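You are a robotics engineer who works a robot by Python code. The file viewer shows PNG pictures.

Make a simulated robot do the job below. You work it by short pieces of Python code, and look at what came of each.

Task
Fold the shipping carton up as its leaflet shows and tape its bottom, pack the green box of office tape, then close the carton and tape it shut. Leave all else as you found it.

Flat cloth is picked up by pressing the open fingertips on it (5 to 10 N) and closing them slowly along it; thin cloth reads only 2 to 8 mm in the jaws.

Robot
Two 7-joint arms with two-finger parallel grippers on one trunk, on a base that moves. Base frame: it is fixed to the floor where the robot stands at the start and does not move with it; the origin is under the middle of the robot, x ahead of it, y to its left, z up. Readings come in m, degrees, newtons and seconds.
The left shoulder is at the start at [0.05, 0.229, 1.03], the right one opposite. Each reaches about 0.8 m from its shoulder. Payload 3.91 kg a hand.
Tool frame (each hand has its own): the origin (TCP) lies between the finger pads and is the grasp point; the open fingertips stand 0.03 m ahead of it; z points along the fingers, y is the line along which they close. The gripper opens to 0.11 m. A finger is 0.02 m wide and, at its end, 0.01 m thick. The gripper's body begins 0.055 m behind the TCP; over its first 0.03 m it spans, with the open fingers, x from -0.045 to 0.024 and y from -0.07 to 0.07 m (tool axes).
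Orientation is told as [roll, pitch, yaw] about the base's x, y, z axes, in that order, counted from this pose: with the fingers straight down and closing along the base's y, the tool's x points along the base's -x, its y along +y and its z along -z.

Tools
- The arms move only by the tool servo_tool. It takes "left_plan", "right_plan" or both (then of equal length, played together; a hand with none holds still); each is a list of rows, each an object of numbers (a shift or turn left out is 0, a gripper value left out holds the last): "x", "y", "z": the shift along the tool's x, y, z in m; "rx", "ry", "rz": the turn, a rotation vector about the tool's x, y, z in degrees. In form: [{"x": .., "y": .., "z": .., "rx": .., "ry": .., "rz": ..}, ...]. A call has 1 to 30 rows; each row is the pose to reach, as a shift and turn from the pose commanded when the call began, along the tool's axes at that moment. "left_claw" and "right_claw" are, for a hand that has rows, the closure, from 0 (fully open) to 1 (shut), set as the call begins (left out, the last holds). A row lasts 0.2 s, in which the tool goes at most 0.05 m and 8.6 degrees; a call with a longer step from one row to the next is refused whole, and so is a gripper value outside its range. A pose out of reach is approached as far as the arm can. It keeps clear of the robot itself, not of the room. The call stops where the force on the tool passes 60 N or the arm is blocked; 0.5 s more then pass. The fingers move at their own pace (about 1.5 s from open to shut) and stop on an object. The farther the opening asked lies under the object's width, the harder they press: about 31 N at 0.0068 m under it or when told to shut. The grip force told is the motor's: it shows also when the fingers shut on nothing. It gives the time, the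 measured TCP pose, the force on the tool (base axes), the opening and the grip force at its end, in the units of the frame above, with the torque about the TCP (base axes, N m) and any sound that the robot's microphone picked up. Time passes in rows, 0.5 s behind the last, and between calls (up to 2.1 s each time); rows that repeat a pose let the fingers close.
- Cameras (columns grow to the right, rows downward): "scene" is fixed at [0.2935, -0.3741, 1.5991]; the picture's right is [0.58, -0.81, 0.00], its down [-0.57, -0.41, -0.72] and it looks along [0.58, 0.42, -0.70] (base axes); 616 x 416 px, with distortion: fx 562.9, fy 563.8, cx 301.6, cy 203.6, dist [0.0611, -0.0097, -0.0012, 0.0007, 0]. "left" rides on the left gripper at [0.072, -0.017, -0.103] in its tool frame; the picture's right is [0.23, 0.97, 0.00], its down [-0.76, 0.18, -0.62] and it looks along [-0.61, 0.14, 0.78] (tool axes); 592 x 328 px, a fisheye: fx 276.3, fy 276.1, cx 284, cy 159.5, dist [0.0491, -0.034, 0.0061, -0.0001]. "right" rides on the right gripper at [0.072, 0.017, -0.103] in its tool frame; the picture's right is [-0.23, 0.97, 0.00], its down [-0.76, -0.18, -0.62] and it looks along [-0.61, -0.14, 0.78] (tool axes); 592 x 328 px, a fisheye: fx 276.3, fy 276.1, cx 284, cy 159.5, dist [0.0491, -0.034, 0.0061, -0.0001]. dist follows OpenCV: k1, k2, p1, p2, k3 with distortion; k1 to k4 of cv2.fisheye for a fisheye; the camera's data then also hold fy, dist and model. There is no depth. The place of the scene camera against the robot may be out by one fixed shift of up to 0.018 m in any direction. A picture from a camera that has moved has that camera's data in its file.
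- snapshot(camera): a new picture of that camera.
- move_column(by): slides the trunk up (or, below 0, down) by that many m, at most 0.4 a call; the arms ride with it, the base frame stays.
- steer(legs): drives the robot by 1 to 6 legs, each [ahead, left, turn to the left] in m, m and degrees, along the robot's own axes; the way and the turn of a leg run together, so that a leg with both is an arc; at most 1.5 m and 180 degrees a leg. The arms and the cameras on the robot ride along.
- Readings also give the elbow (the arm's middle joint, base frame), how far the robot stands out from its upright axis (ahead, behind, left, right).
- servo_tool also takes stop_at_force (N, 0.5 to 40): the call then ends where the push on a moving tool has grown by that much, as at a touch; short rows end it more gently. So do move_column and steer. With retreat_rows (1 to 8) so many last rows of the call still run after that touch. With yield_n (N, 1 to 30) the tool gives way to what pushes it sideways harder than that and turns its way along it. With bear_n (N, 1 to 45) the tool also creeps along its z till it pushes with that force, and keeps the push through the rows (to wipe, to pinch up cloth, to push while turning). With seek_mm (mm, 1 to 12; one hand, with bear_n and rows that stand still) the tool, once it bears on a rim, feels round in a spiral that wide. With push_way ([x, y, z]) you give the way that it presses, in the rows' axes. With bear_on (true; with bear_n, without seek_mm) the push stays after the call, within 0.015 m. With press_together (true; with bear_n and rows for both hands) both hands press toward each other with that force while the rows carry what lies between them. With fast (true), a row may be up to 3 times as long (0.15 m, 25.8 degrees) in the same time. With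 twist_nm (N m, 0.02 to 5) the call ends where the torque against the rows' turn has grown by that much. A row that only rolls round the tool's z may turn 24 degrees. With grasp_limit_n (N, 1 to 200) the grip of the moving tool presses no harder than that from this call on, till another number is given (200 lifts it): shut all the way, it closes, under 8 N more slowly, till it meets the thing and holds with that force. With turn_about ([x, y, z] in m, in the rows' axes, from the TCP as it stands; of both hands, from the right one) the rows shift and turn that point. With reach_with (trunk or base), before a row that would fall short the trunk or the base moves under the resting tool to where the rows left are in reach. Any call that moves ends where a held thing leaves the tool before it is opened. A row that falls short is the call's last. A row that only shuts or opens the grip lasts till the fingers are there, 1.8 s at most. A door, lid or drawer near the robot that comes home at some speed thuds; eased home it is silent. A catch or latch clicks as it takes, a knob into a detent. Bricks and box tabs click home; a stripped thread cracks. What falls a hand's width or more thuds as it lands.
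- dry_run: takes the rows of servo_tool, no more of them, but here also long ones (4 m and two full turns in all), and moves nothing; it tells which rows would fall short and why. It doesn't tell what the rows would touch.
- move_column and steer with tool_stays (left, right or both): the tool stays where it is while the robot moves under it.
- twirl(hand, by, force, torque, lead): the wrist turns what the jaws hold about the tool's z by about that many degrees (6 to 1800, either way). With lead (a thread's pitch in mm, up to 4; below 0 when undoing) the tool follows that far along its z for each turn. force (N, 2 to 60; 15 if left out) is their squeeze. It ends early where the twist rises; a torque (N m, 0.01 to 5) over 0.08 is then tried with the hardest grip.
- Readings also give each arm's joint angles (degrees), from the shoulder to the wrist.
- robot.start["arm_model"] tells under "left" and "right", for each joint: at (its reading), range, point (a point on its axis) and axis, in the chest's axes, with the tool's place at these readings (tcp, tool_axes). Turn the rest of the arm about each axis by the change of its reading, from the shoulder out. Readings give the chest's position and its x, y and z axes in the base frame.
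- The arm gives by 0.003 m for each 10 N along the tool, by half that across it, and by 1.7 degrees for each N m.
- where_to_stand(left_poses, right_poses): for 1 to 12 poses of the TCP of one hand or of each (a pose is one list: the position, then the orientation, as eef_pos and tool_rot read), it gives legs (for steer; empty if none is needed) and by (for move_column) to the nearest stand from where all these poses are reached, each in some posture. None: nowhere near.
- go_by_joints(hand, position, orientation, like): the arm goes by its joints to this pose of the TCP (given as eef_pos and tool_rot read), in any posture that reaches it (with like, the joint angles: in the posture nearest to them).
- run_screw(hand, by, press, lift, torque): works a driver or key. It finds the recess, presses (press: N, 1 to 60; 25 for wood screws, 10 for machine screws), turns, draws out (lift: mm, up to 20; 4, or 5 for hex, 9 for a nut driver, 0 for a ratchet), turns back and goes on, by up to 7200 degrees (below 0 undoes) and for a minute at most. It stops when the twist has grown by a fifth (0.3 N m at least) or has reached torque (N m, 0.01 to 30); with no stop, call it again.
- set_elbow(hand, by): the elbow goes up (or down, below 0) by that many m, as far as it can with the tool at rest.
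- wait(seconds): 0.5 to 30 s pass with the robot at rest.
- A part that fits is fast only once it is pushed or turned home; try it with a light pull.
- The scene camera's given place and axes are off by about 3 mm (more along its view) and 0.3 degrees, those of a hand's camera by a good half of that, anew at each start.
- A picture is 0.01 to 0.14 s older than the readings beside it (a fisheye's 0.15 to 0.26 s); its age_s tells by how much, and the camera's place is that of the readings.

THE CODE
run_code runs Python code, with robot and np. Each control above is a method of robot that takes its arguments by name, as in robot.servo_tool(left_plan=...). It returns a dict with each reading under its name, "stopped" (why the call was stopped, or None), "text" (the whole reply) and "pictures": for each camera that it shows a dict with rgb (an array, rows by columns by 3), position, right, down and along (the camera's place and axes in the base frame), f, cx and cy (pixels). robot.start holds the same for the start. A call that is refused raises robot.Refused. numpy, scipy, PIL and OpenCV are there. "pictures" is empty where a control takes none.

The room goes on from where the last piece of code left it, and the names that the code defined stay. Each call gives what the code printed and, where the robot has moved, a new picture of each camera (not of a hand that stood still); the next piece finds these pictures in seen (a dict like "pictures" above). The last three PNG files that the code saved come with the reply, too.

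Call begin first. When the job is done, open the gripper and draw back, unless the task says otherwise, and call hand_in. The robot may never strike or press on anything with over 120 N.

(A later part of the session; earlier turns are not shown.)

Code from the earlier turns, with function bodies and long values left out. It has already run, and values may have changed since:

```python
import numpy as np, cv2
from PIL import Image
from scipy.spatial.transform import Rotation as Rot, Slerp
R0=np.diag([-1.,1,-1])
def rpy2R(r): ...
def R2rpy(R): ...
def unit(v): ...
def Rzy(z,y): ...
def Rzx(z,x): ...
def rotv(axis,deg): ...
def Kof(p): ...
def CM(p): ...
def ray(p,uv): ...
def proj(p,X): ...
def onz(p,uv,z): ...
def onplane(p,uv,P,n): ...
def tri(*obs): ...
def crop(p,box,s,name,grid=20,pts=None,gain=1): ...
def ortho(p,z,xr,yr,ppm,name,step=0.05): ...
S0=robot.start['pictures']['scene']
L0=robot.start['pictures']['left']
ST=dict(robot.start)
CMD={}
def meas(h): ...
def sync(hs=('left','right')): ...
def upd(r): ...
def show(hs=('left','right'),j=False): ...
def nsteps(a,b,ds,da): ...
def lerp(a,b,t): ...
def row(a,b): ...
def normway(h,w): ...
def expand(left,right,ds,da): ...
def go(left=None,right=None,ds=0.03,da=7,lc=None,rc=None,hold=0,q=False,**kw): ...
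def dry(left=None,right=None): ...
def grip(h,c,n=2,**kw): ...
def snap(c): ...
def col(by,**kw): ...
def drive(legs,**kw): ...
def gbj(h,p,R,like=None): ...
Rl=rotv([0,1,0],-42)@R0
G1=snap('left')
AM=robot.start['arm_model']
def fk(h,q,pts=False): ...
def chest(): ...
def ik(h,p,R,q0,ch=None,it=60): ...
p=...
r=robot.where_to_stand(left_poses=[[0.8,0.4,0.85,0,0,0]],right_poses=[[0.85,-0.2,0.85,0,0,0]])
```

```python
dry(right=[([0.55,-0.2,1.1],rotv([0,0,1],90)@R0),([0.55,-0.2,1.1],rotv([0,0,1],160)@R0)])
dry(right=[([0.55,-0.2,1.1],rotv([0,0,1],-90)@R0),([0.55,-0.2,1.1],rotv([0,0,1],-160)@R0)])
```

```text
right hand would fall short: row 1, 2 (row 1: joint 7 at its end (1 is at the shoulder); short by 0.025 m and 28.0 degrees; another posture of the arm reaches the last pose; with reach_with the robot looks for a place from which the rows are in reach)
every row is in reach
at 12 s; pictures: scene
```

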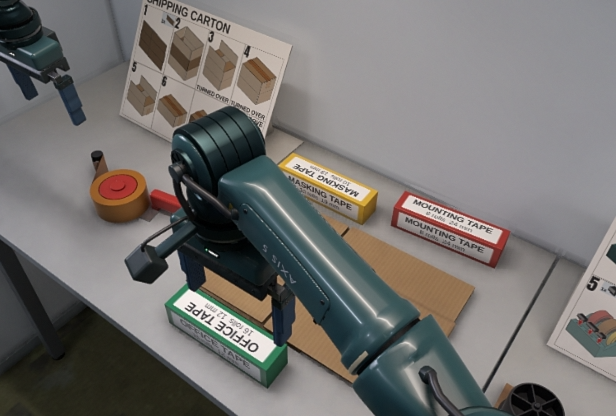

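```python
go(right=[([0.55,-0.2,1.1],rotv([0,0,1],-90)@R0),([0.55,-0.2,1.1],rotv([0,0,1],-160)@R0)])
show(['right'],True)
B1=snap('right')
crop(B1,(0,0,592,328),2,'a.png',grid=40,gain=1.5)
```

```text
r p [ 0.5462 -0.1988  1.1015] r [0.1, -0.1, -160.3] F [0.9, 1.1, 0.2] T [0.0, -0.02, -0.03] gap 0.11 g 0.0
r p [ 0.5462 -0.1988  1.1015] r [0.1, -0.1, -160.3] F [0.9, 1.1, 0.2] T [0.0, -0.02, -0.03] gap 0.11 g 0.0 J [93.3, 52.5, -83.4, 118.2, -83.9, 97.2, 46.4] el [0.4057, -0.462, 1.2503]
at 17 s; pictures: scene, right, a.png
```

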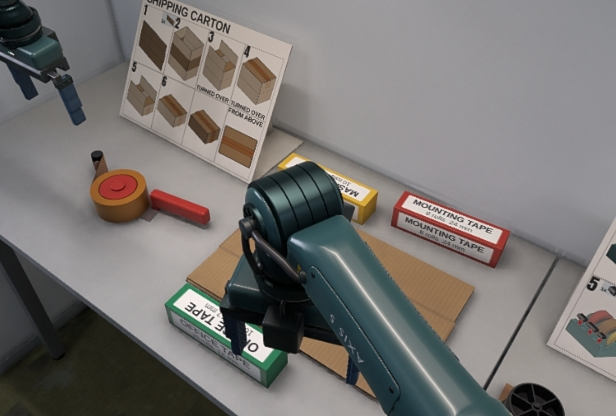

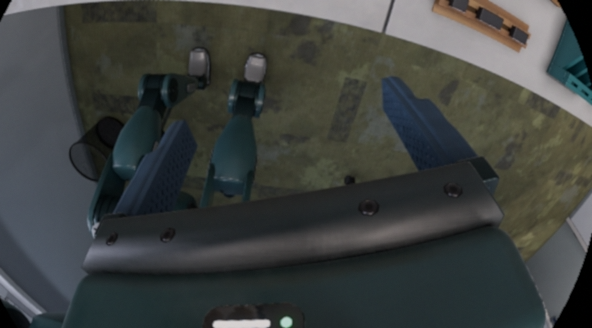

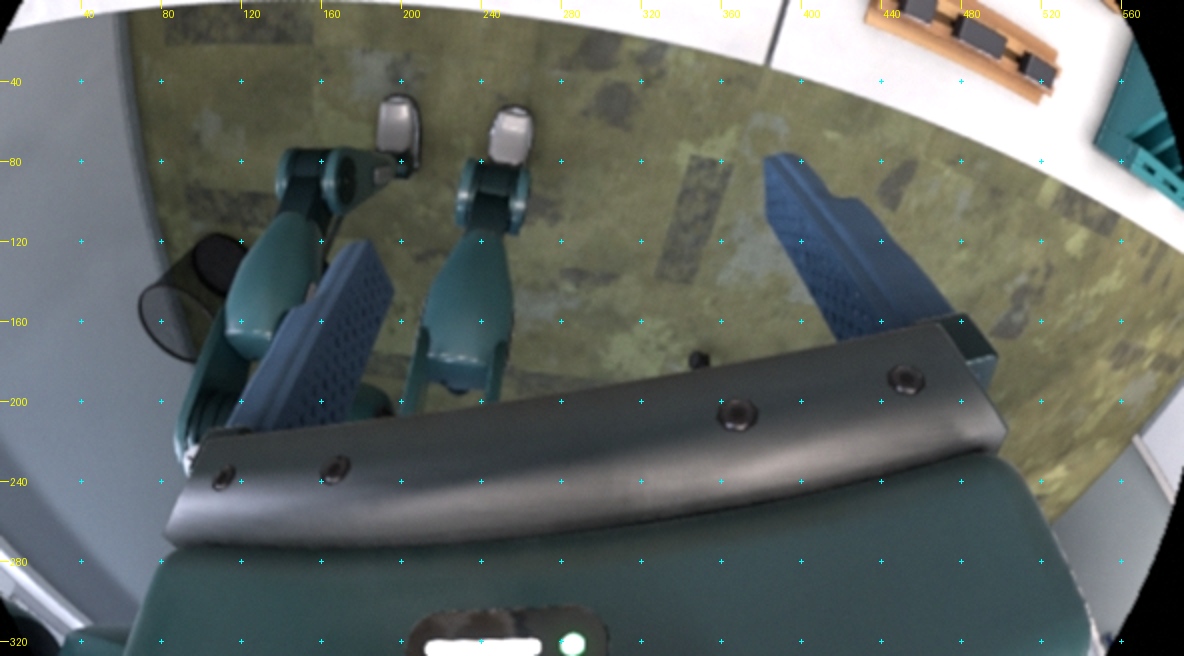

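```python
go(right=[([0.62,-0.25,1.1],rotv([0,0,1],-80)@R0),([0.65,-0.28,1.1],R0)])
drive([[0.18,0,0]],tool_stays='both')
go(left=([0.78,0.44,0.97],rotv([0,1,0],12)@R0))
G1=snap('left')
crop(G1,(100,0,480,220),3,'b.png')
```

```text
r p [ 0.6458 -0.2805  1.1025] r [0.0, 0.0, 0.0] F [-0.3, -0.4, 0.3] T [0.04, 0.0, -0.02] gap 0.11 g 0.0
l p [0.7032 0.3994 1.082 ] r [0.1, -4.8, -0.3] F [-0.6, 0.0, 0.1] T [-0.04, 0.02, -0.01] gap 0.1099 g 0.0
r p [ 0.646  -0.2816  1.1034] r [0.0, -0.1, -0.5] F [0.7, 0.0, 0.4] T [-0.04, -0.02, -0.02] gap 0.11 g 0.1
base [0.3349, 0.0002, -0.4]
l p [0.7816 0.442  0.9707] r [0.0, 12.2, -0.2] F [-0.1, 0.7, -0.7] T [0.01, -0.03, -0.01] gap 0.1099 g 0.0
at 28 s; pictures: scene, right, left, b.png
```

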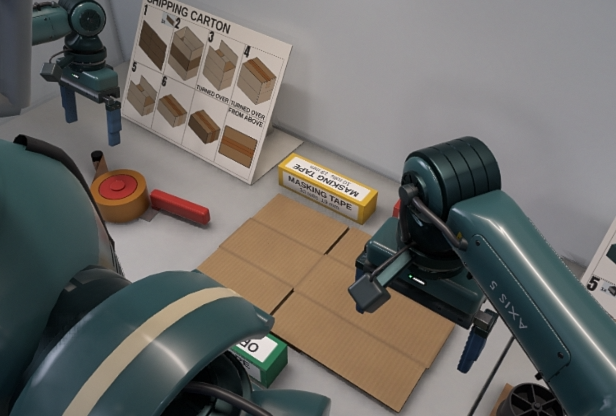

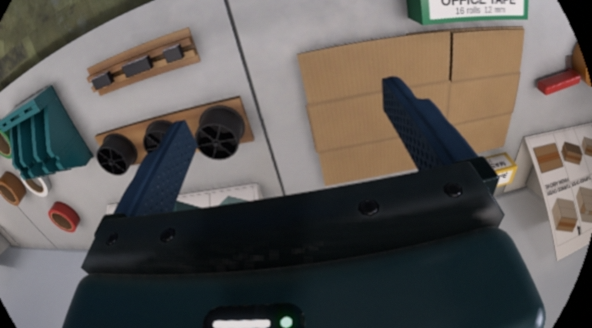

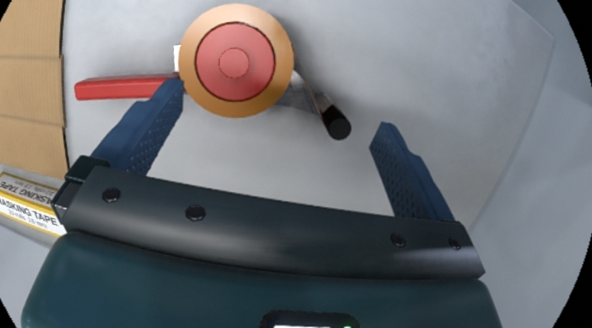

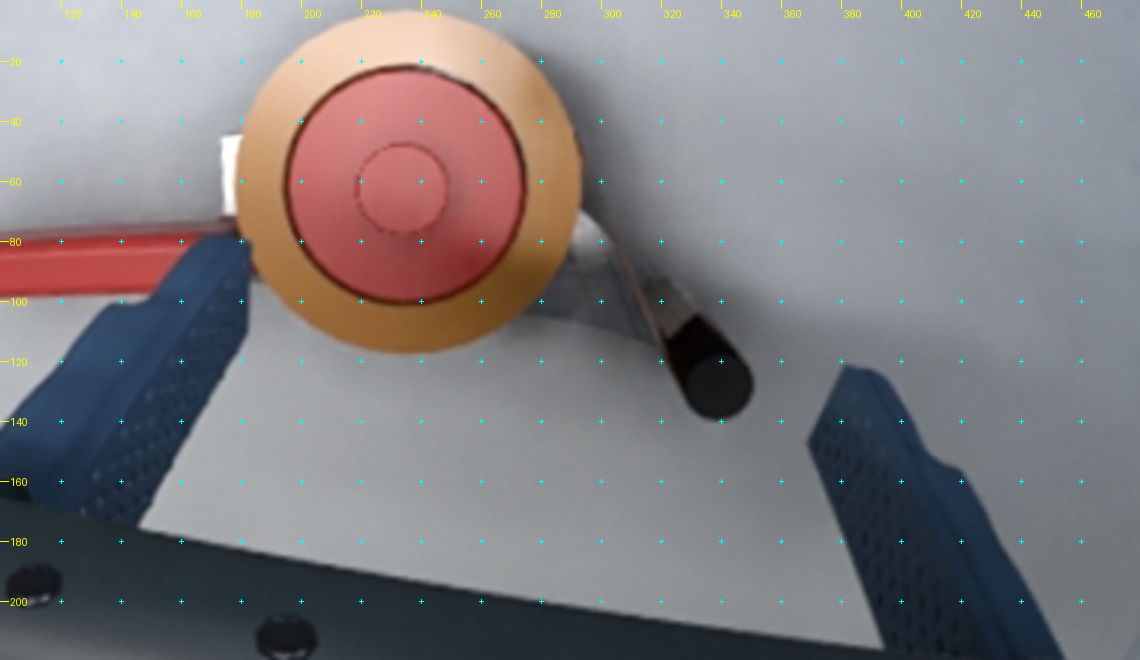

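```python
def campose(h,pos,look,up):
    # tool pose so that camera is at pos, looking so that 'look' is at pixel row ~90; 'up' ~ direction of tool -x
    s=-1 if h=='left' else 1
    cp=np.array([0.072,0.017*s,-0.103]); v=unit([-0.40,-0.09*s,0.91])
    d=unit(np.array(look)-np.array(pos))
    A=Rzx(v,[-1,0,0]); B=Rzx(d,up); R=B@A.T
    return np.array(pos)-R@cp,R
a=campose('left',[0.785,0.50,1.02],[0.785,0.50,0.8],[1,0,0]); print(a[0],R2rpy(a[1]))
go(left=a); G2=snap('left'); crop(G2,(180,0,400,180),5,'a.png',gain=1.3)
a=campose('left',[0.68,0.56,0.99],[0.78,0.49,0.82],[1,0,0]); print(a[0],R2rpy(a[1]))
go(left=a); G3=snap('left'); crop(G3,(180,0,400,180),5,'b.png',gain=1.3)
```

```text
[0.8092 0.5068 0.8957] [-5.6482 23.6258  0.    ]
l p [0.8083 0.5072 0.8969] r [-5.8, 23.7, 0.0] F [-0.7, -0.1, -0.3] T [-0.02, 0.0, 0.0] gap 0.1099 g 0.1
[0.7607 0.5291 0.8972] [-28.1029  -4.546    1.8762]
l p [0.7594 0.5299 0.8971] r [-28.2, -4.8, 2.2] F [0.8, -0.2, 0.3] T [0.0, -0.05, 0.02] gap 0.1099 g 0.1
at 31 s; pictures: scene, left, a.png, b.png
```

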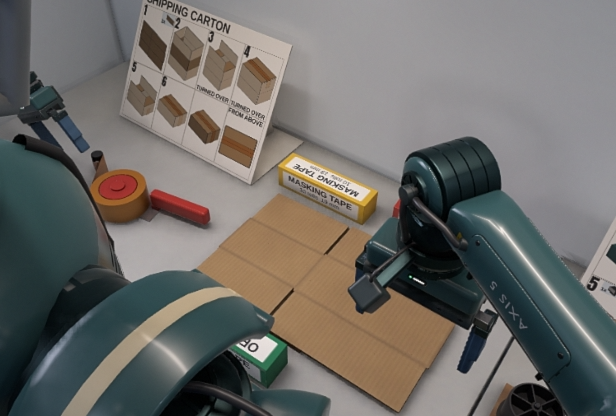

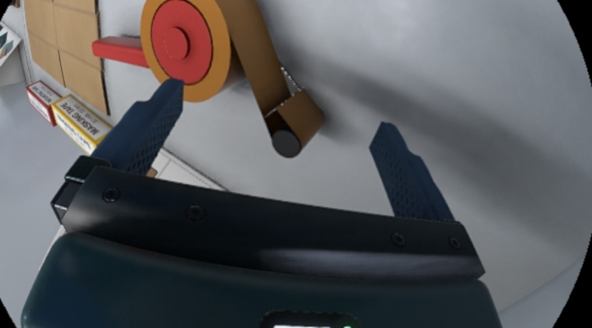

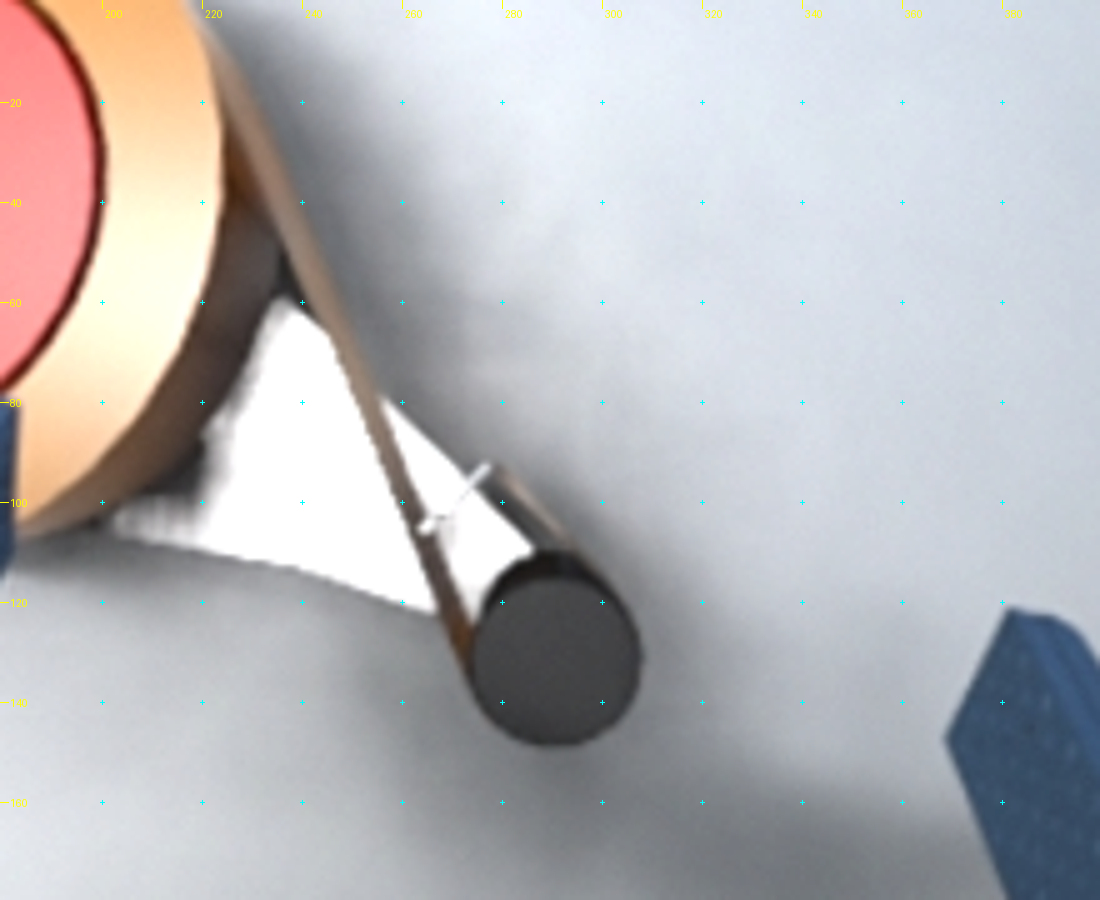

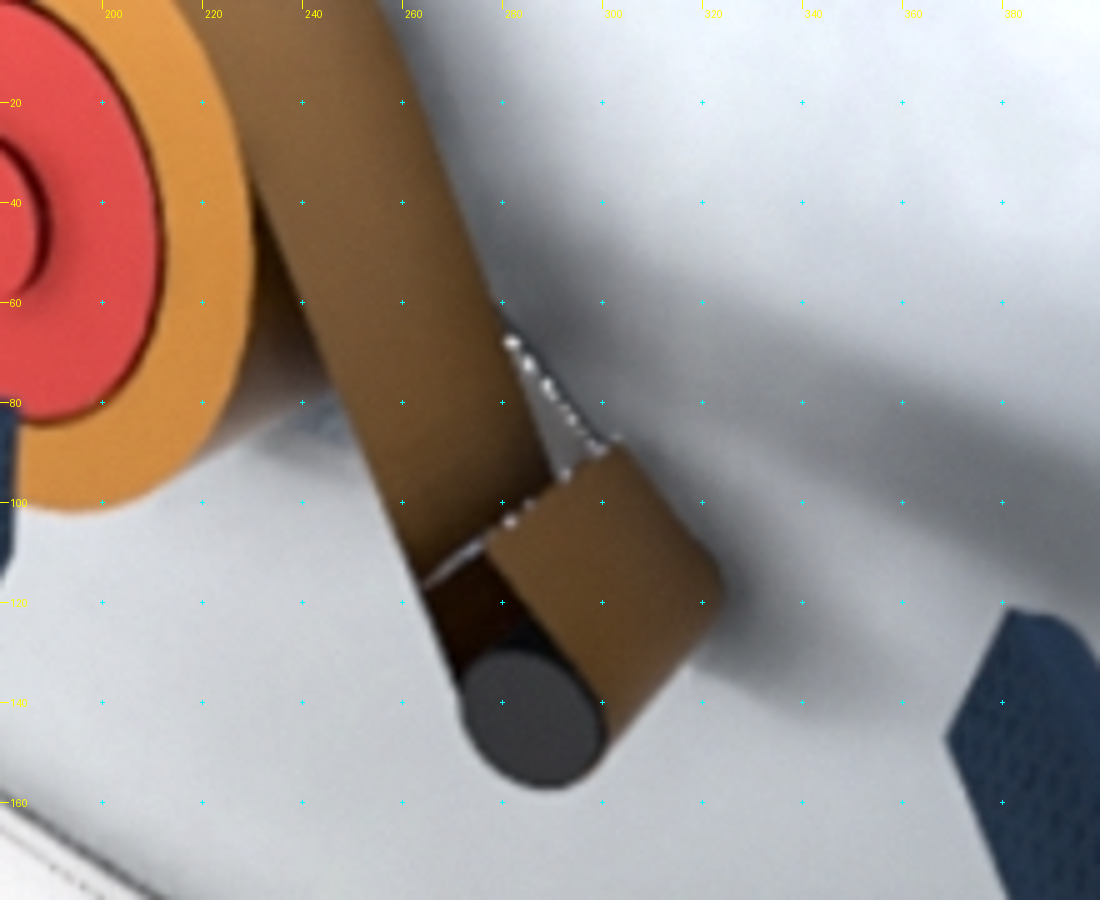

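```python
print('roller top',tri((G1,(339,128.5)),(G2,(290.8,132)),(G3,(286.3,143.3))))
print('hub top',tri((G1,(233.3,62)),(G3,(175.5,43.5))))
print('blade inner top',tri((G2,(264,105.5)),(G3,(264.5,117))))
print('tab tip top',tri((G2,(279,92.5)),(G3,(276.5,108))))
a=campose('left',[0.765,0.35,1.08],[0.765,0.35,0.8],[1,0,0])
go(left=[([0.78,0.5,0.96],a[1]),a]); G4=snap('left')
ortho(G4,0.825,(0.66,0.88),(0.16,0.56),3000,'a.png',0.02)
ortho(G2,0.85,(0.72,0.84),(0.42,0.56),7000,'b.png',0.01)
```

```text
roller top (array([0.8102, 0.5124, 0.8349]), [1.3, 2.0, 0.1])
hub top (array([0.7678, 0.3994, 0.84  ]), [0.3, 0.3])
blade inner top (array([0.7958, 0.4912, 0.8374]), [0.1, 0.1])
tab tip top (array([0.7849, 0.4984, 0.836 ]), [0.6, 0.6])
l p [0.7882 0.3594 0.9568] r [-5.6, 23.6, 0.0] F [1.0, 0.6, 0.0] T [-0.01, 0.03, -0.02] gap 0.1099 g 0.0
at 34 s; pictures: scene, left, a.png, b.png
```

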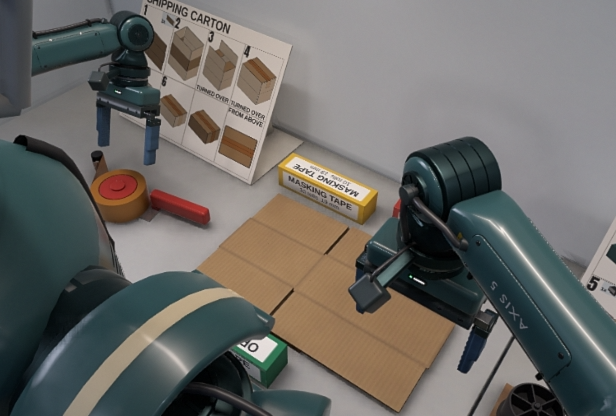

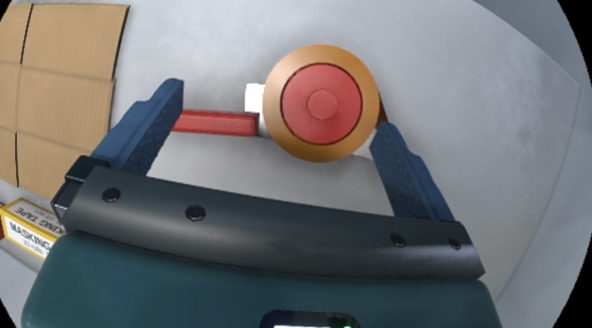

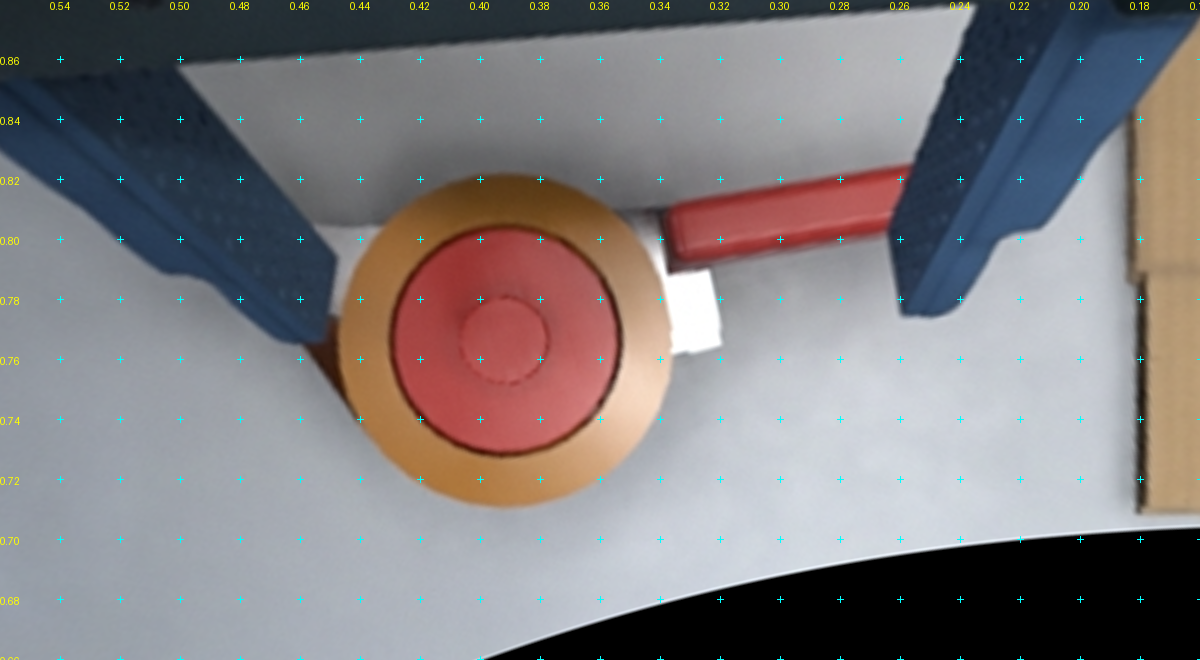

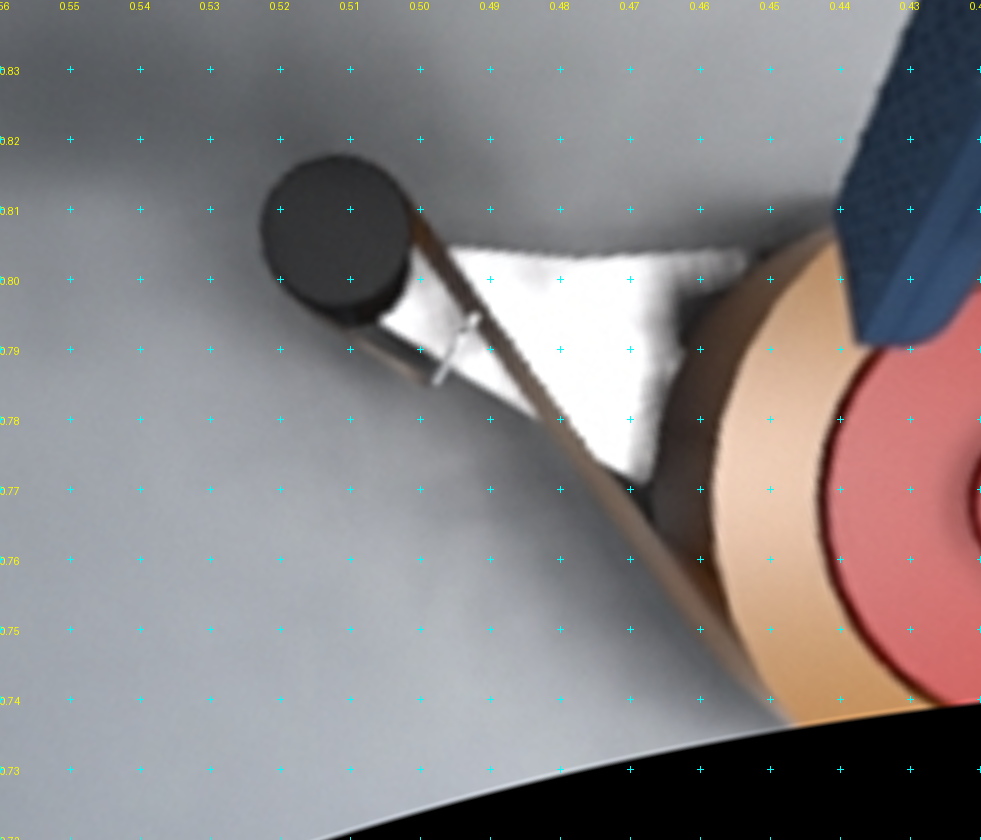

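```python
go(left=([0.74,0.25,0.93],R0),lc=1)
go(left=([0.74,0.25,0.84],R0))
show(['left'],True)
r=go(left=([0.74,0.25,0.795],R0),ds=0.003,stop_at_force=3)
print(r['text'][:500])
SC1=snap('scene'); TP=meas('left')
crop(SC1,(130,170,230,270),8,'a.png',grid=10,pts=[TP[0]+TP[1]@np.array([sx*0.01,sy*0.01,0.03]) for sx in(-1,1) for sy in (-1,1)])
```

```text
l p [0.7423 0.2512 0.9291] r [-0.1, -0.3, 0.2] F [-0.4, 0.5, 0.0] T [-0.03, 0.02, -0.03] gap 0.0041 g 0.1
l p [0.7419 0.2492 0.8396] r [-0.2, -0.2, 0.1] F [0.0, -0.1, -1.0] T [0.0, -0.01, 0.03] gap 0.0 g 21.9
l p [0.7419 0.2492 0.8396] r [-0.2, -0.2, 0.1] F [0.0, -0.1, -1.0] T [0.0, -0.01, 0.03] gap 0.0 g 21.9 J [43.7, 51.8, -69.8, 102.2, 59.4, -78.6, 49.0] el [0.5338, 0.46, 1.0975]
l p [0.7396 0.2488 0.8102] r [-0.2, -0.1, 0.3] F [-0.5, -0.2, 0.3] T [-0.02, 0.05, 0.0] gap 0.0 g 22.0
STOPPED stopped in row 12 (left hand): the force on the tool changed by as much as was asked; the commanded pose now lies on the row's line, as far along as the tool got
time_s: 38.8
left_eef_pos: [0.7396, 0.2488, 0.8102]
left_tool_rot: [-0.2, -0.1, 0.3]
left_contact_force: [-0.5, -0.2, 0.3]
left_torque: [-0.02, 0.05, 0.0]
left_finger_gap: 0.0
left_gripper_force: 22.0
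left_joint angles: [41.4, 49.8, -70.8, 98.4, 57.2, -75.3, 48.1]
left_elbow: [0.5341, 0.4543, 1.0874]
right_eef_pos: [0.6451, -0.283, 1.1019]
right_tool_rot: [0.0, -0.1, -0.5]
right_contact_force: [0.1, 0.3, 0.7]
right_torque: [-0.02, 0.01, -0.02]
right_finger_gap: 0.11
right_gripper_force: 0.0
righ
at 39 s; pictures: scene, left, a.png
```

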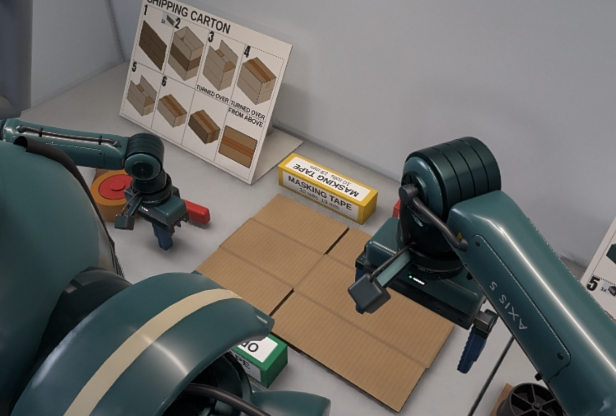

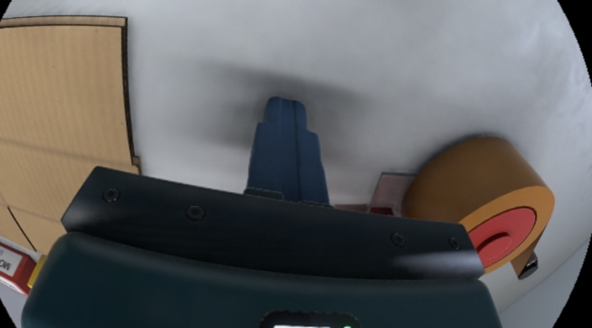

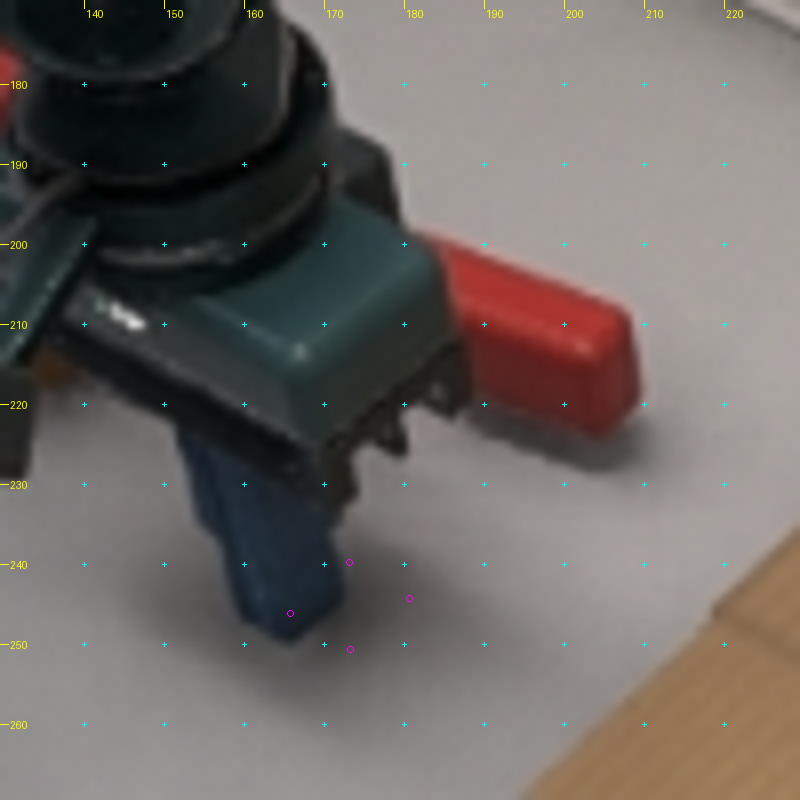

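```python
ZT=0.780
go(left=([0.74,0.25,0.95],R0),lc=0)
a=campose('left',[0.72,0.10,1.15],[0.78,0.05,0.78],[1,0,0])
b=campose('right',[0.72,-0.28,1.15],[0.80,-0.22,0.78],[1,0,0])
go(left=a,right=b); C1=snap('left'); C2=snap('right')
ortho(C1,0.786,(0.55,1.12),(-0.3,0.35),1700,'a.png')
ortho(C2,0.786,(0.55,1.12),(-0.45,0.2),1700,'b.png')
```

```text
l p [0.7411 0.252  0.9489] r [0.0, -0.1, -0.1] F [-0.1, 0.1, 0.3] T [-0.03, 0.02, -0.04] gap 0.1045 g 1.6
l p [0.7633 0.0907 1.0314] r [-13.4, 14.7, -2.3] F [0.0, 0.0, 0.5] T [-0.02, 0.0, 0.01] gap 0.1101 g 0.1
r p [ 0.7691 -0.2686  1.0314] r [15.0, 11.4, 1.5] F [0.3, 0.2, 0.2] T [0.0, -0.02, -0.03] gap 0.11 g 0.1
at 42 s; pictures: scene, right, left, a.png, b.png
```

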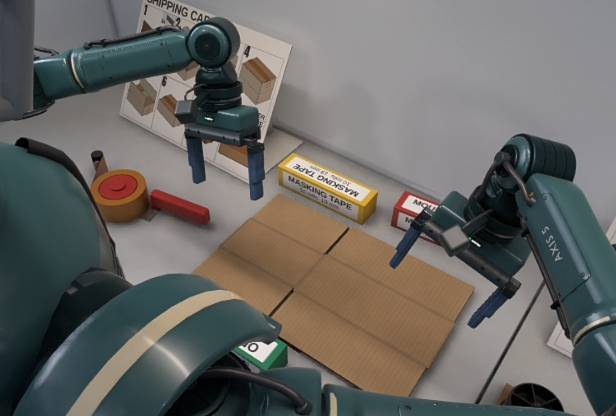

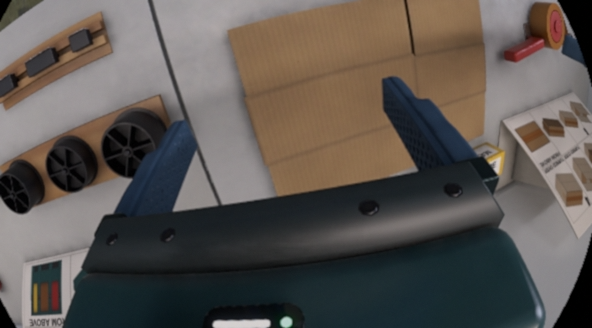

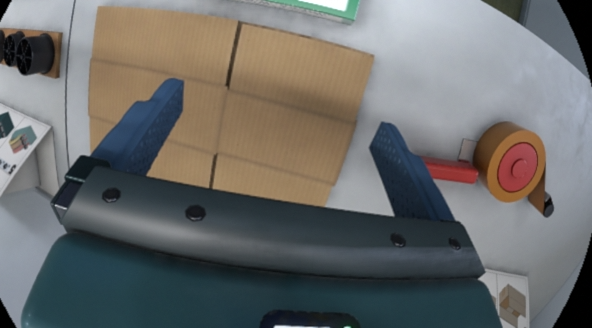

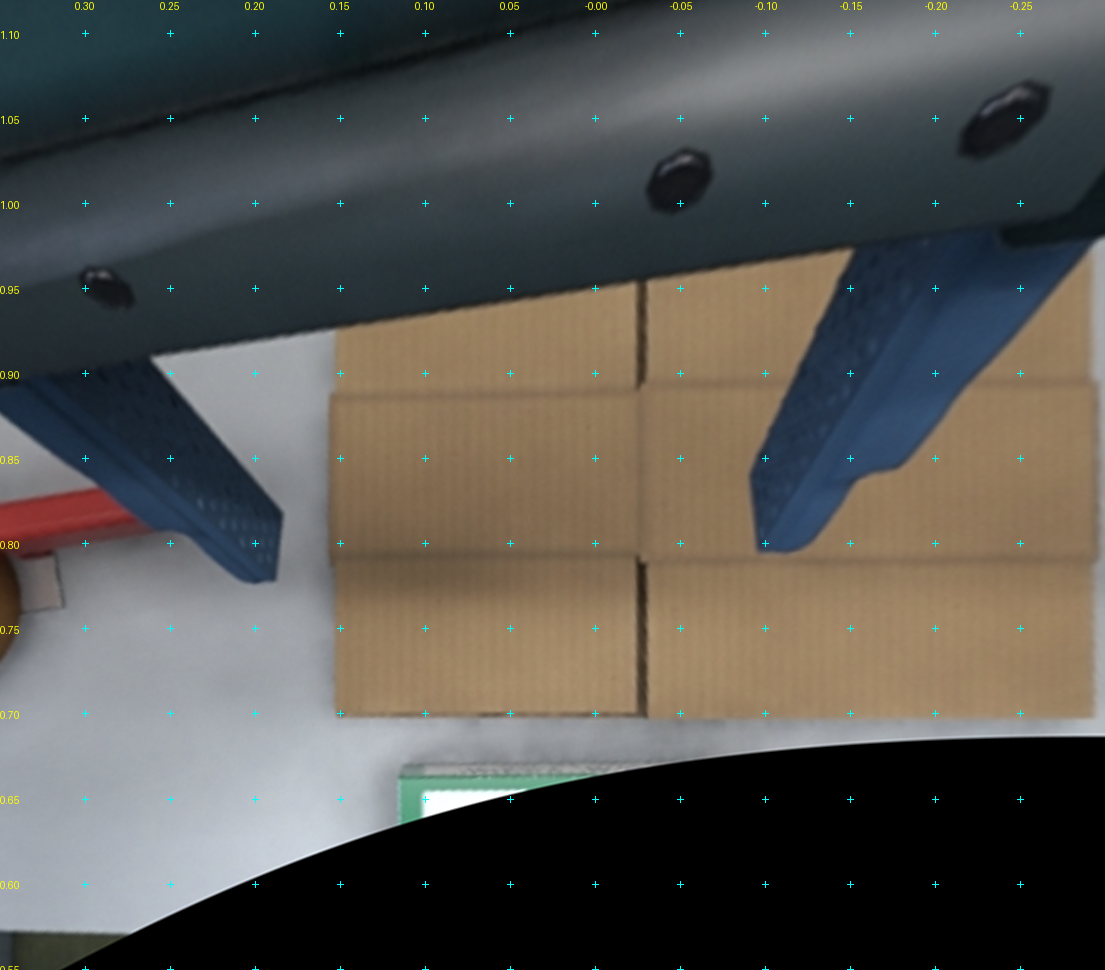

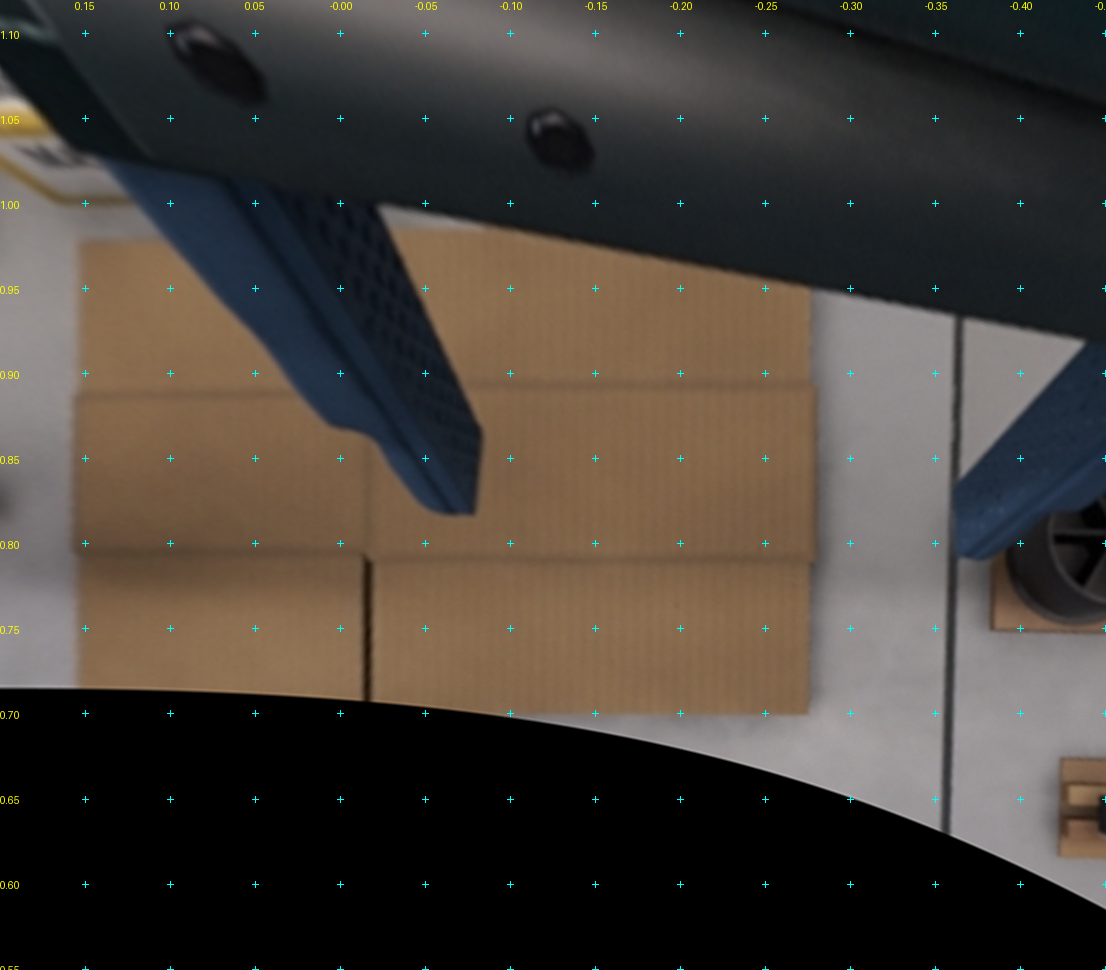

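```python
def uvof(p,x,y,z=0.786): return proj(p,[x,y,z])
pts={}
pts['slotF1']=tri((C1,uvof(C1,0.791,-0.028)),(C2,uvof(C2,0.792,-0.016)))
pts['r1']=tri((C1,uvof(C1,0.789,-0.295)),(C2,uvof(C2,0.790,-0.279)))
pts['r2']=tri((C1,uvof(C1,0.895,-0.295)),(C2,uvof(C2,0.893,-0.280)))
pts['fr']=tri((C1,uvof(C1,0.698,-0.293)),(C2,uvof(C2,0.700,-0.275)))
pts['l1']=tri((C1,uvof(C1,0.793,0.155)),(C2,uvof(C2,0.794,0.156)))
pts['l2']=tri((C1,uvof(C1,0.887,0.155)),(C2,uvof(C2,0.887,0.156)))
for k,v in pts.items(): print(k,v)
obs=[(pts['slotF1'][0],(293,289)),(pts['r1'][0],(429,367)),(pts['r2'][0],(455,322)),(pts['fr'][0],(399,410)),(pts['l1'][0],(219,246)),(pts['l2'][0],(250,217)),
 (np.array([0.8102,0.5124,0.8349]),(96.8,154.2)),(np.array([0.7678,0.3994,0.840]),(117.7,184.8)),(TP[0]+TP[1]@np.array([0,0,0.03]),(165.5,244))]
from scipy.optimize import least_squares
def fixcam(p,x):
    q=dict(p); Rr=Rot.from_rotvec(x[3:]).as_matrix(); q['position']=p['position']+x[:3]
    for k in('right','down','along'): q[k]=Rr@p[k]
    return q
f=lambda x:np.r_[np.concatenate([proj(fixcam(S0,x),X)-uv for X,uv in obs]),x[3:]/0.005]
s=least_squares(f,np.zeros(6)); SX=s.x; print(SX,f(SX))
def scene():
    return fixcam(snap('scene'),SX)
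S0c=fixcam(S0,SX)
for uv in[(164.3,304),(265.5,370),(286.5,344.5),(186.7,282.5)]: print(onz(S0c,uv,0.830))
for uv in[(168.7,322),(267,388),(287,362)]: print(onz(S0c,uv,0.78))
print('edge',onz(S0c,(150,348),0.78),onz(S0c,(215,398),0.78),onz(S0c,(1,232),0.78))
```

```text
slotF1 (array([ 0.7893, -0.0242,  0.797 ]), [0.3, 0.3])
r1 (array([ 0.7866, -0.2791,  0.8008]), [0.3, 0.3])
r2 (array([ 0.8875, -0.2801,  0.7994]), [0.5, 0.7])
fr (array([ 0.6999, -0.2753,  0.8024]), [0.6, 0.8])
l1 (array([0.7933, 0.1549, 0.7868]), [0.4, 0.3])
l2 (array([0.8866, 0.1549, 0.7869]), [0.0, 0.0])
[ 0.0143 -0.0138 -0.0066  0.0042  0.0014  0.003 ] [ 2.1515  0.2357 -1.5863 -0.2833  0.5289  0.3363 -0.704  -1.1441  1.435   1.0272  1.5944  1.3488 -1.1857 -0.9576 -1.753  -1.437  -0.213   1.1916
  0.849   0.2876  0.591 ]
[0.6212 0.1179 0.83  ]
[ 0.6241 -0.0908  0.83  ]
[ 0.6766 -0.0905  0.83  ]
[0.6743 0.1191 0.83  ]
[0.6199 0.1182 0.78  ]
[ 0.6224 -0.092   0.78  ]
[ 0.6758 -0.0906  0.78  ]
edge [0.5669 0.107  0.78  ] [ 0.564  -0.0375  0.78  ] [0.5809 0.5325 0.78  ]
at 42 s; pictures: none, as the robot has not moved
```

```python
print(onz(L0,(548,192),0.78))
def claw(gap): return float(np.clip(1-gap/0.11,0,1))
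Rg=rotv([0,0,1],-89.3)@R0
go(right=([0.72,-0.36,1.05],R0))
go(left=([0.649,0.0135,0.90],Rg),lc=claw(0.075))
show(['left'],True)
p=snap('left'); ortho(p,0.830,(0.58,0.74),(-0.14,0.16),3500,'a.png',0.02)
```

```text
[0.5773 0.8173 0.78  ]
r p [ 0.7192 -0.3603  1.0495] r [0.1, 0.0, 0.1] F [0.1, -0.1, 0.1] T [0.0, 0.01, 0.03] gap 0.11 g 0.0
l p [0.6489 0.0131 0.898 ] r [0.0, 0.3, -89.8] F [0.1, 0.0, 0.1] T [-0.01, -0.01, -0.01] gap 0.075 g 0.0
l p [0.6489 0.0131 0.898 ] r [0.0, 0.3, -89.8] F [0.1, 0.0, 0.1] T [-0.01, -0.01, -0.01] gap 0.075 g 0.0 J [59.4, 19.9, -90.0, 112.0, 59.4, -91.3, 2.3] el [0.6437, 0.3144, 1.09]
at 46 s; pictures: scene, right, left, a.png
```

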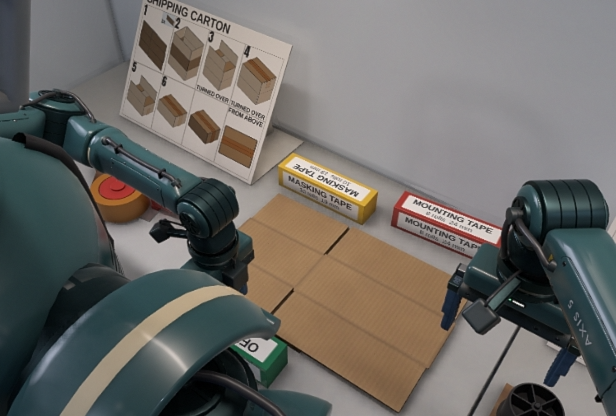

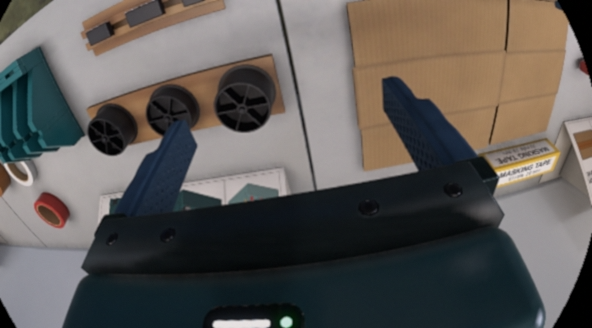

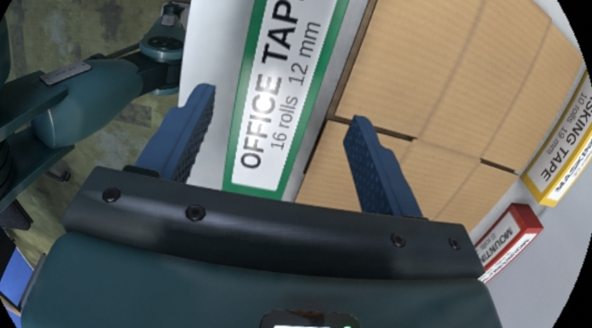

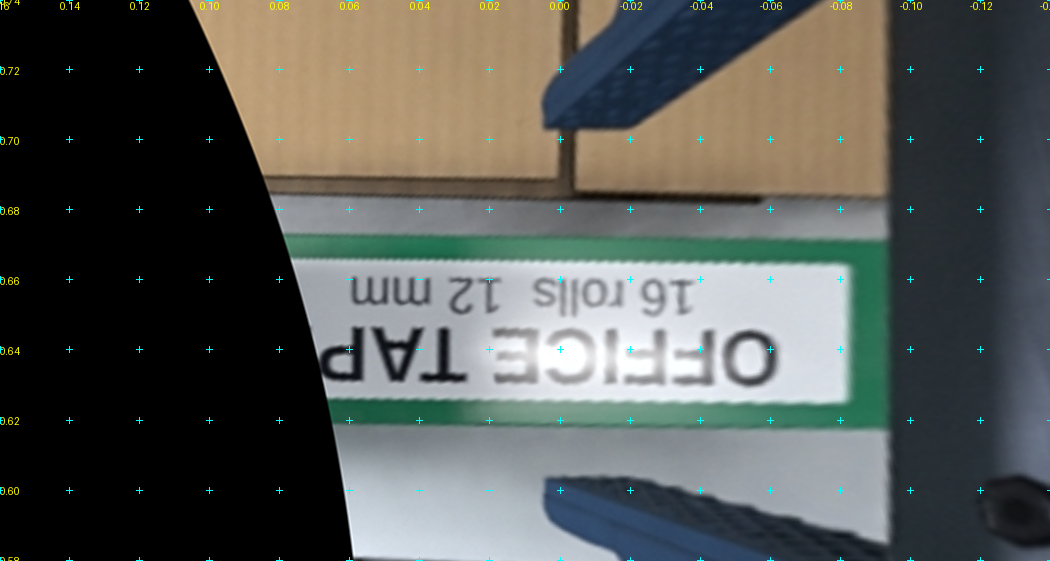

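```python
Rg=rotv([0,0,1],-90.5)@R0
go(left=([0.6458,0.011,0.87],Rg))
go(left=([0.6458,0.011,0.820],Rg),ds=0.01,stop_at_force=5)
grip('left',1,3)
go(left=([0.6458,0.011,0.90],Rg),ds=0.015,hold=3)
dry(left=[([0.63,0.3,0.93],Rg),([0.635,0.62,0.9],Rg),([0.635,0.62,0.82],Rg)])
```

```text
l p [0.6449 0.0126 0.8679] r [0.0, 0.5, -90.6] F [0.4, 0.7, 0.2] T [0.01, 0.03, 0.02] gap 0.075 g 0.1
l p [0.6456 0.0129 0.8196] r [-0.1, 0.4, -90.5] F [0.4, -0.2, -0.1] T [0.01, -0.03, 0.01] gap 0.075 g 0.0
l p [0.6456 0.013  0.8195] r [0.0, 0.4, -90.5] F [0.3, -0.4, 1.0] T [-0.01, 0.0, 0.0] gap 0.0538 g 30.7
l p [0.6431 0.0108 0.899 ] r [0.0, 0.4, -90.6] F [0.8, 0.1, -3.5] T [0.01, 0.02, -0.04] gap 0.0538 g 30.6
every row is in reach
at 52 s; pictures: scene, left
```

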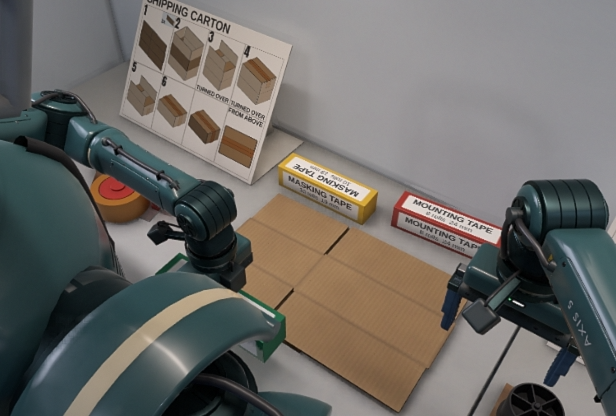

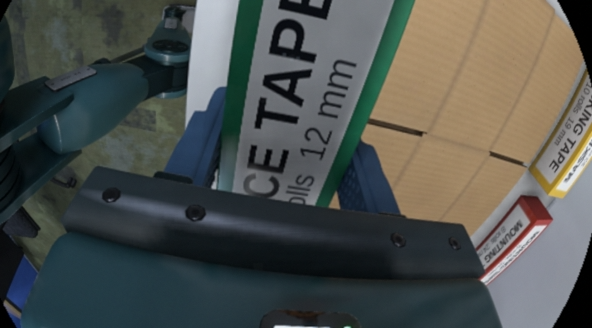

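```python
go(left=[([0.64,0.3,0.92],Rg),([0.64,0.62,0.90],Rg),([0.64,0.62,0.835],Rg)])
go(left=([0.64,0.62,0.812],Rg),ds=0.004,stop_at_force=4)
GB=meas('left')
grip('left',claw(0.085),3)
go(left=([0.64,0.62,0.95],Rg))
# look at the gap between the layers from the front
b=campose('right',[0.56,-0.20,0.88],[0.70,-0.10,0.79],[0,0,1])
print(b[0],R2rpy(b[1])); dry(right=b)
```

```text
l p [0.6418 0.6232 0.8368] r [-0.1, 0.4, -90.6] F [0.3, 0.8, -3.2] T [0.04, -0.02, 0.01] gap 0.0538 g 30.6
l p [0.643  0.6233 0.8186] r [0.0, 0.4, -90.5] F [0.2, -0.5, -2.0] T [0.04, 0.01, 0.01] gap 0.0537 g 31.0
STOPPED stopped in row 6 (left hand): the force on the tool changed by as much as was asked; the commanded pose now lies on the row's line, as far along as the tool got
l p [0.6431 0.6233 0.8186] r [0.0, 0.4, -90.5] F [-0.4, 0.7, 0.2] T [0.0, 0.01, 0.0] gap 0.0849 g 0.0
l p [0.639  0.621  0.9517] r [0.0, -0.1, -90.5] F [-0.2, -0.8, 0.5] T [0.0, 0.05, -0.02] gap 0.0849 g 0.1
[ 0.6627 -0.135   0.8438] [  5.6482 -38.7595  35.5377]
every row is in reach
at 63 s; pictures: scene, left
```

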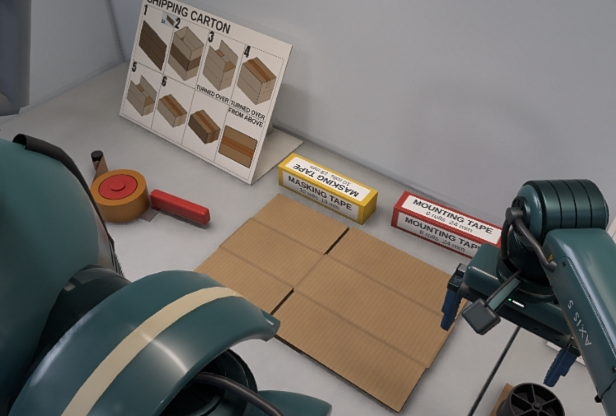

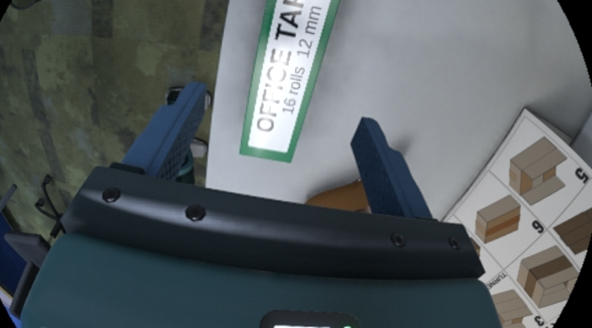

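```python
go(left=([0.68,0.35,1.05],rotv([0,0,1],-45)@R0),right=([0.78,-0.08,0.95],R0),lc=0)
drive([[-0.10,0,0]])
go(right=([0.81,-0.06,0.86],R0))
show(['right'],True); print(ST['chest position'])
go(right=([0.81,-0.06,0.812],R0),ds=0.004,stop_at_force=4)
```

```text
l p [0.6819 0.3496 1.0513] r [-0.1, -0.2, -45.4] F [-0.1, 0.7, 1.1] T [0.01, -0.05, 0.03] gap 0.1097 g 0.0
r p [ 0.7764 -0.0811  0.9483] r [0.1, 0.2, 0.1] F [0.3, -0.2, -0.1] T [-0.01, -0.01, -0.01] gap 0.11 g 0.1
l p [0.5826 0.3503 1.0518] r [-0.3, -0.1, -45.5] F [0.2, 0.0, 0.1] T [-0.02, 0.02, -0.01] gap 0.1097 g 0.0
r p [ 0.6782 -0.0803  0.949 ] r [0.2, 0.2, 0.1] F [0.2, 0.6, 0.2] T [0.04, -0.01, 0.03] gap 0.11 g 0.0
base [0.2321, 0.0029, -0.4]
r p [ 0.8112 -0.0626  0.8608] r [0.0, 0.0, 0.1] F [-0.3, -0.3, -0.7] T [0.01, 0.01, -0.03] gap 0.11 g 0.0
r p [ 0.8112 -0.0626  0.8608] r [0.0, 0.0, 0.1] F [-0.3, -0.3, -0.7] T [0.01, 0.01, -0.03] gap 0.11 g 0.0 J [68.6, 3.1, -87.1, 40.5, -105.5, 75.1, -141.6] el [0.5746, -0.2304, 1.1327]
[0.2366, 0.0002, 1.2457]
r p [ 0.8095 -0.0596  0.8231] r [-0.2, 0.0, 0.1] F [0.4, -1.2, 1.2] T [-0.07, 0.02, -0.04] gap 0.11 g 0.1
STOPPED stopped in row 11 (right hand): the force on the tool changed by as much as was asked; the commanded pose now lies on the row's line, as far along as the tool got
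at 71 s; pictures: scene, right, left
```

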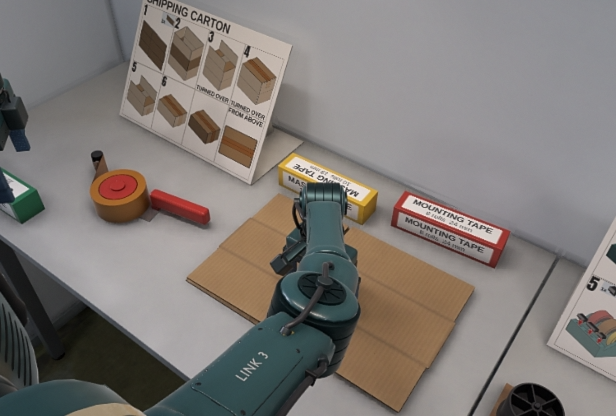

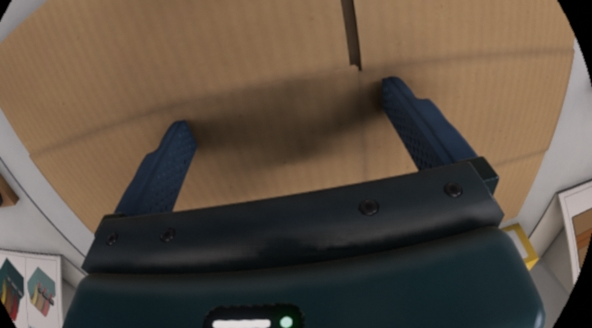

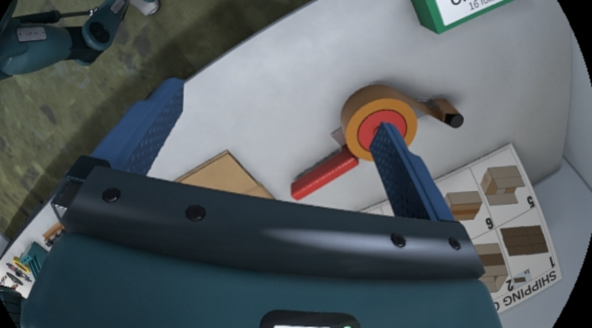

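```python
go(right=(None,None),hold=5,bear_n=5)
p,R=CMD['right']
go(right=(p+[-0.10,0,0],R),ds=0.01,bear_n=5)
s=scene(); ortho(s,0.79,(0.45,1.1),(-0.4,0.3),1200,'a.png')
```

```text
r p [ 0.8099 -0.0593  0.823 ] r [-0.2, 0.0, 0.2] F [-0.4, 0.6, 4.4] T [-0.12, 0.05, -0.03] gap 0.11 g 0.1
r p [ 0.7106 -0.0578  0.8242] r [-0.2, -0.5, 0.3] F [1.2, 0.4, 5.8] T [-0.18, -0.01, 0.03] gap 0.11 g 0.0
at 75 s; pictures: scene, right, a.png
```

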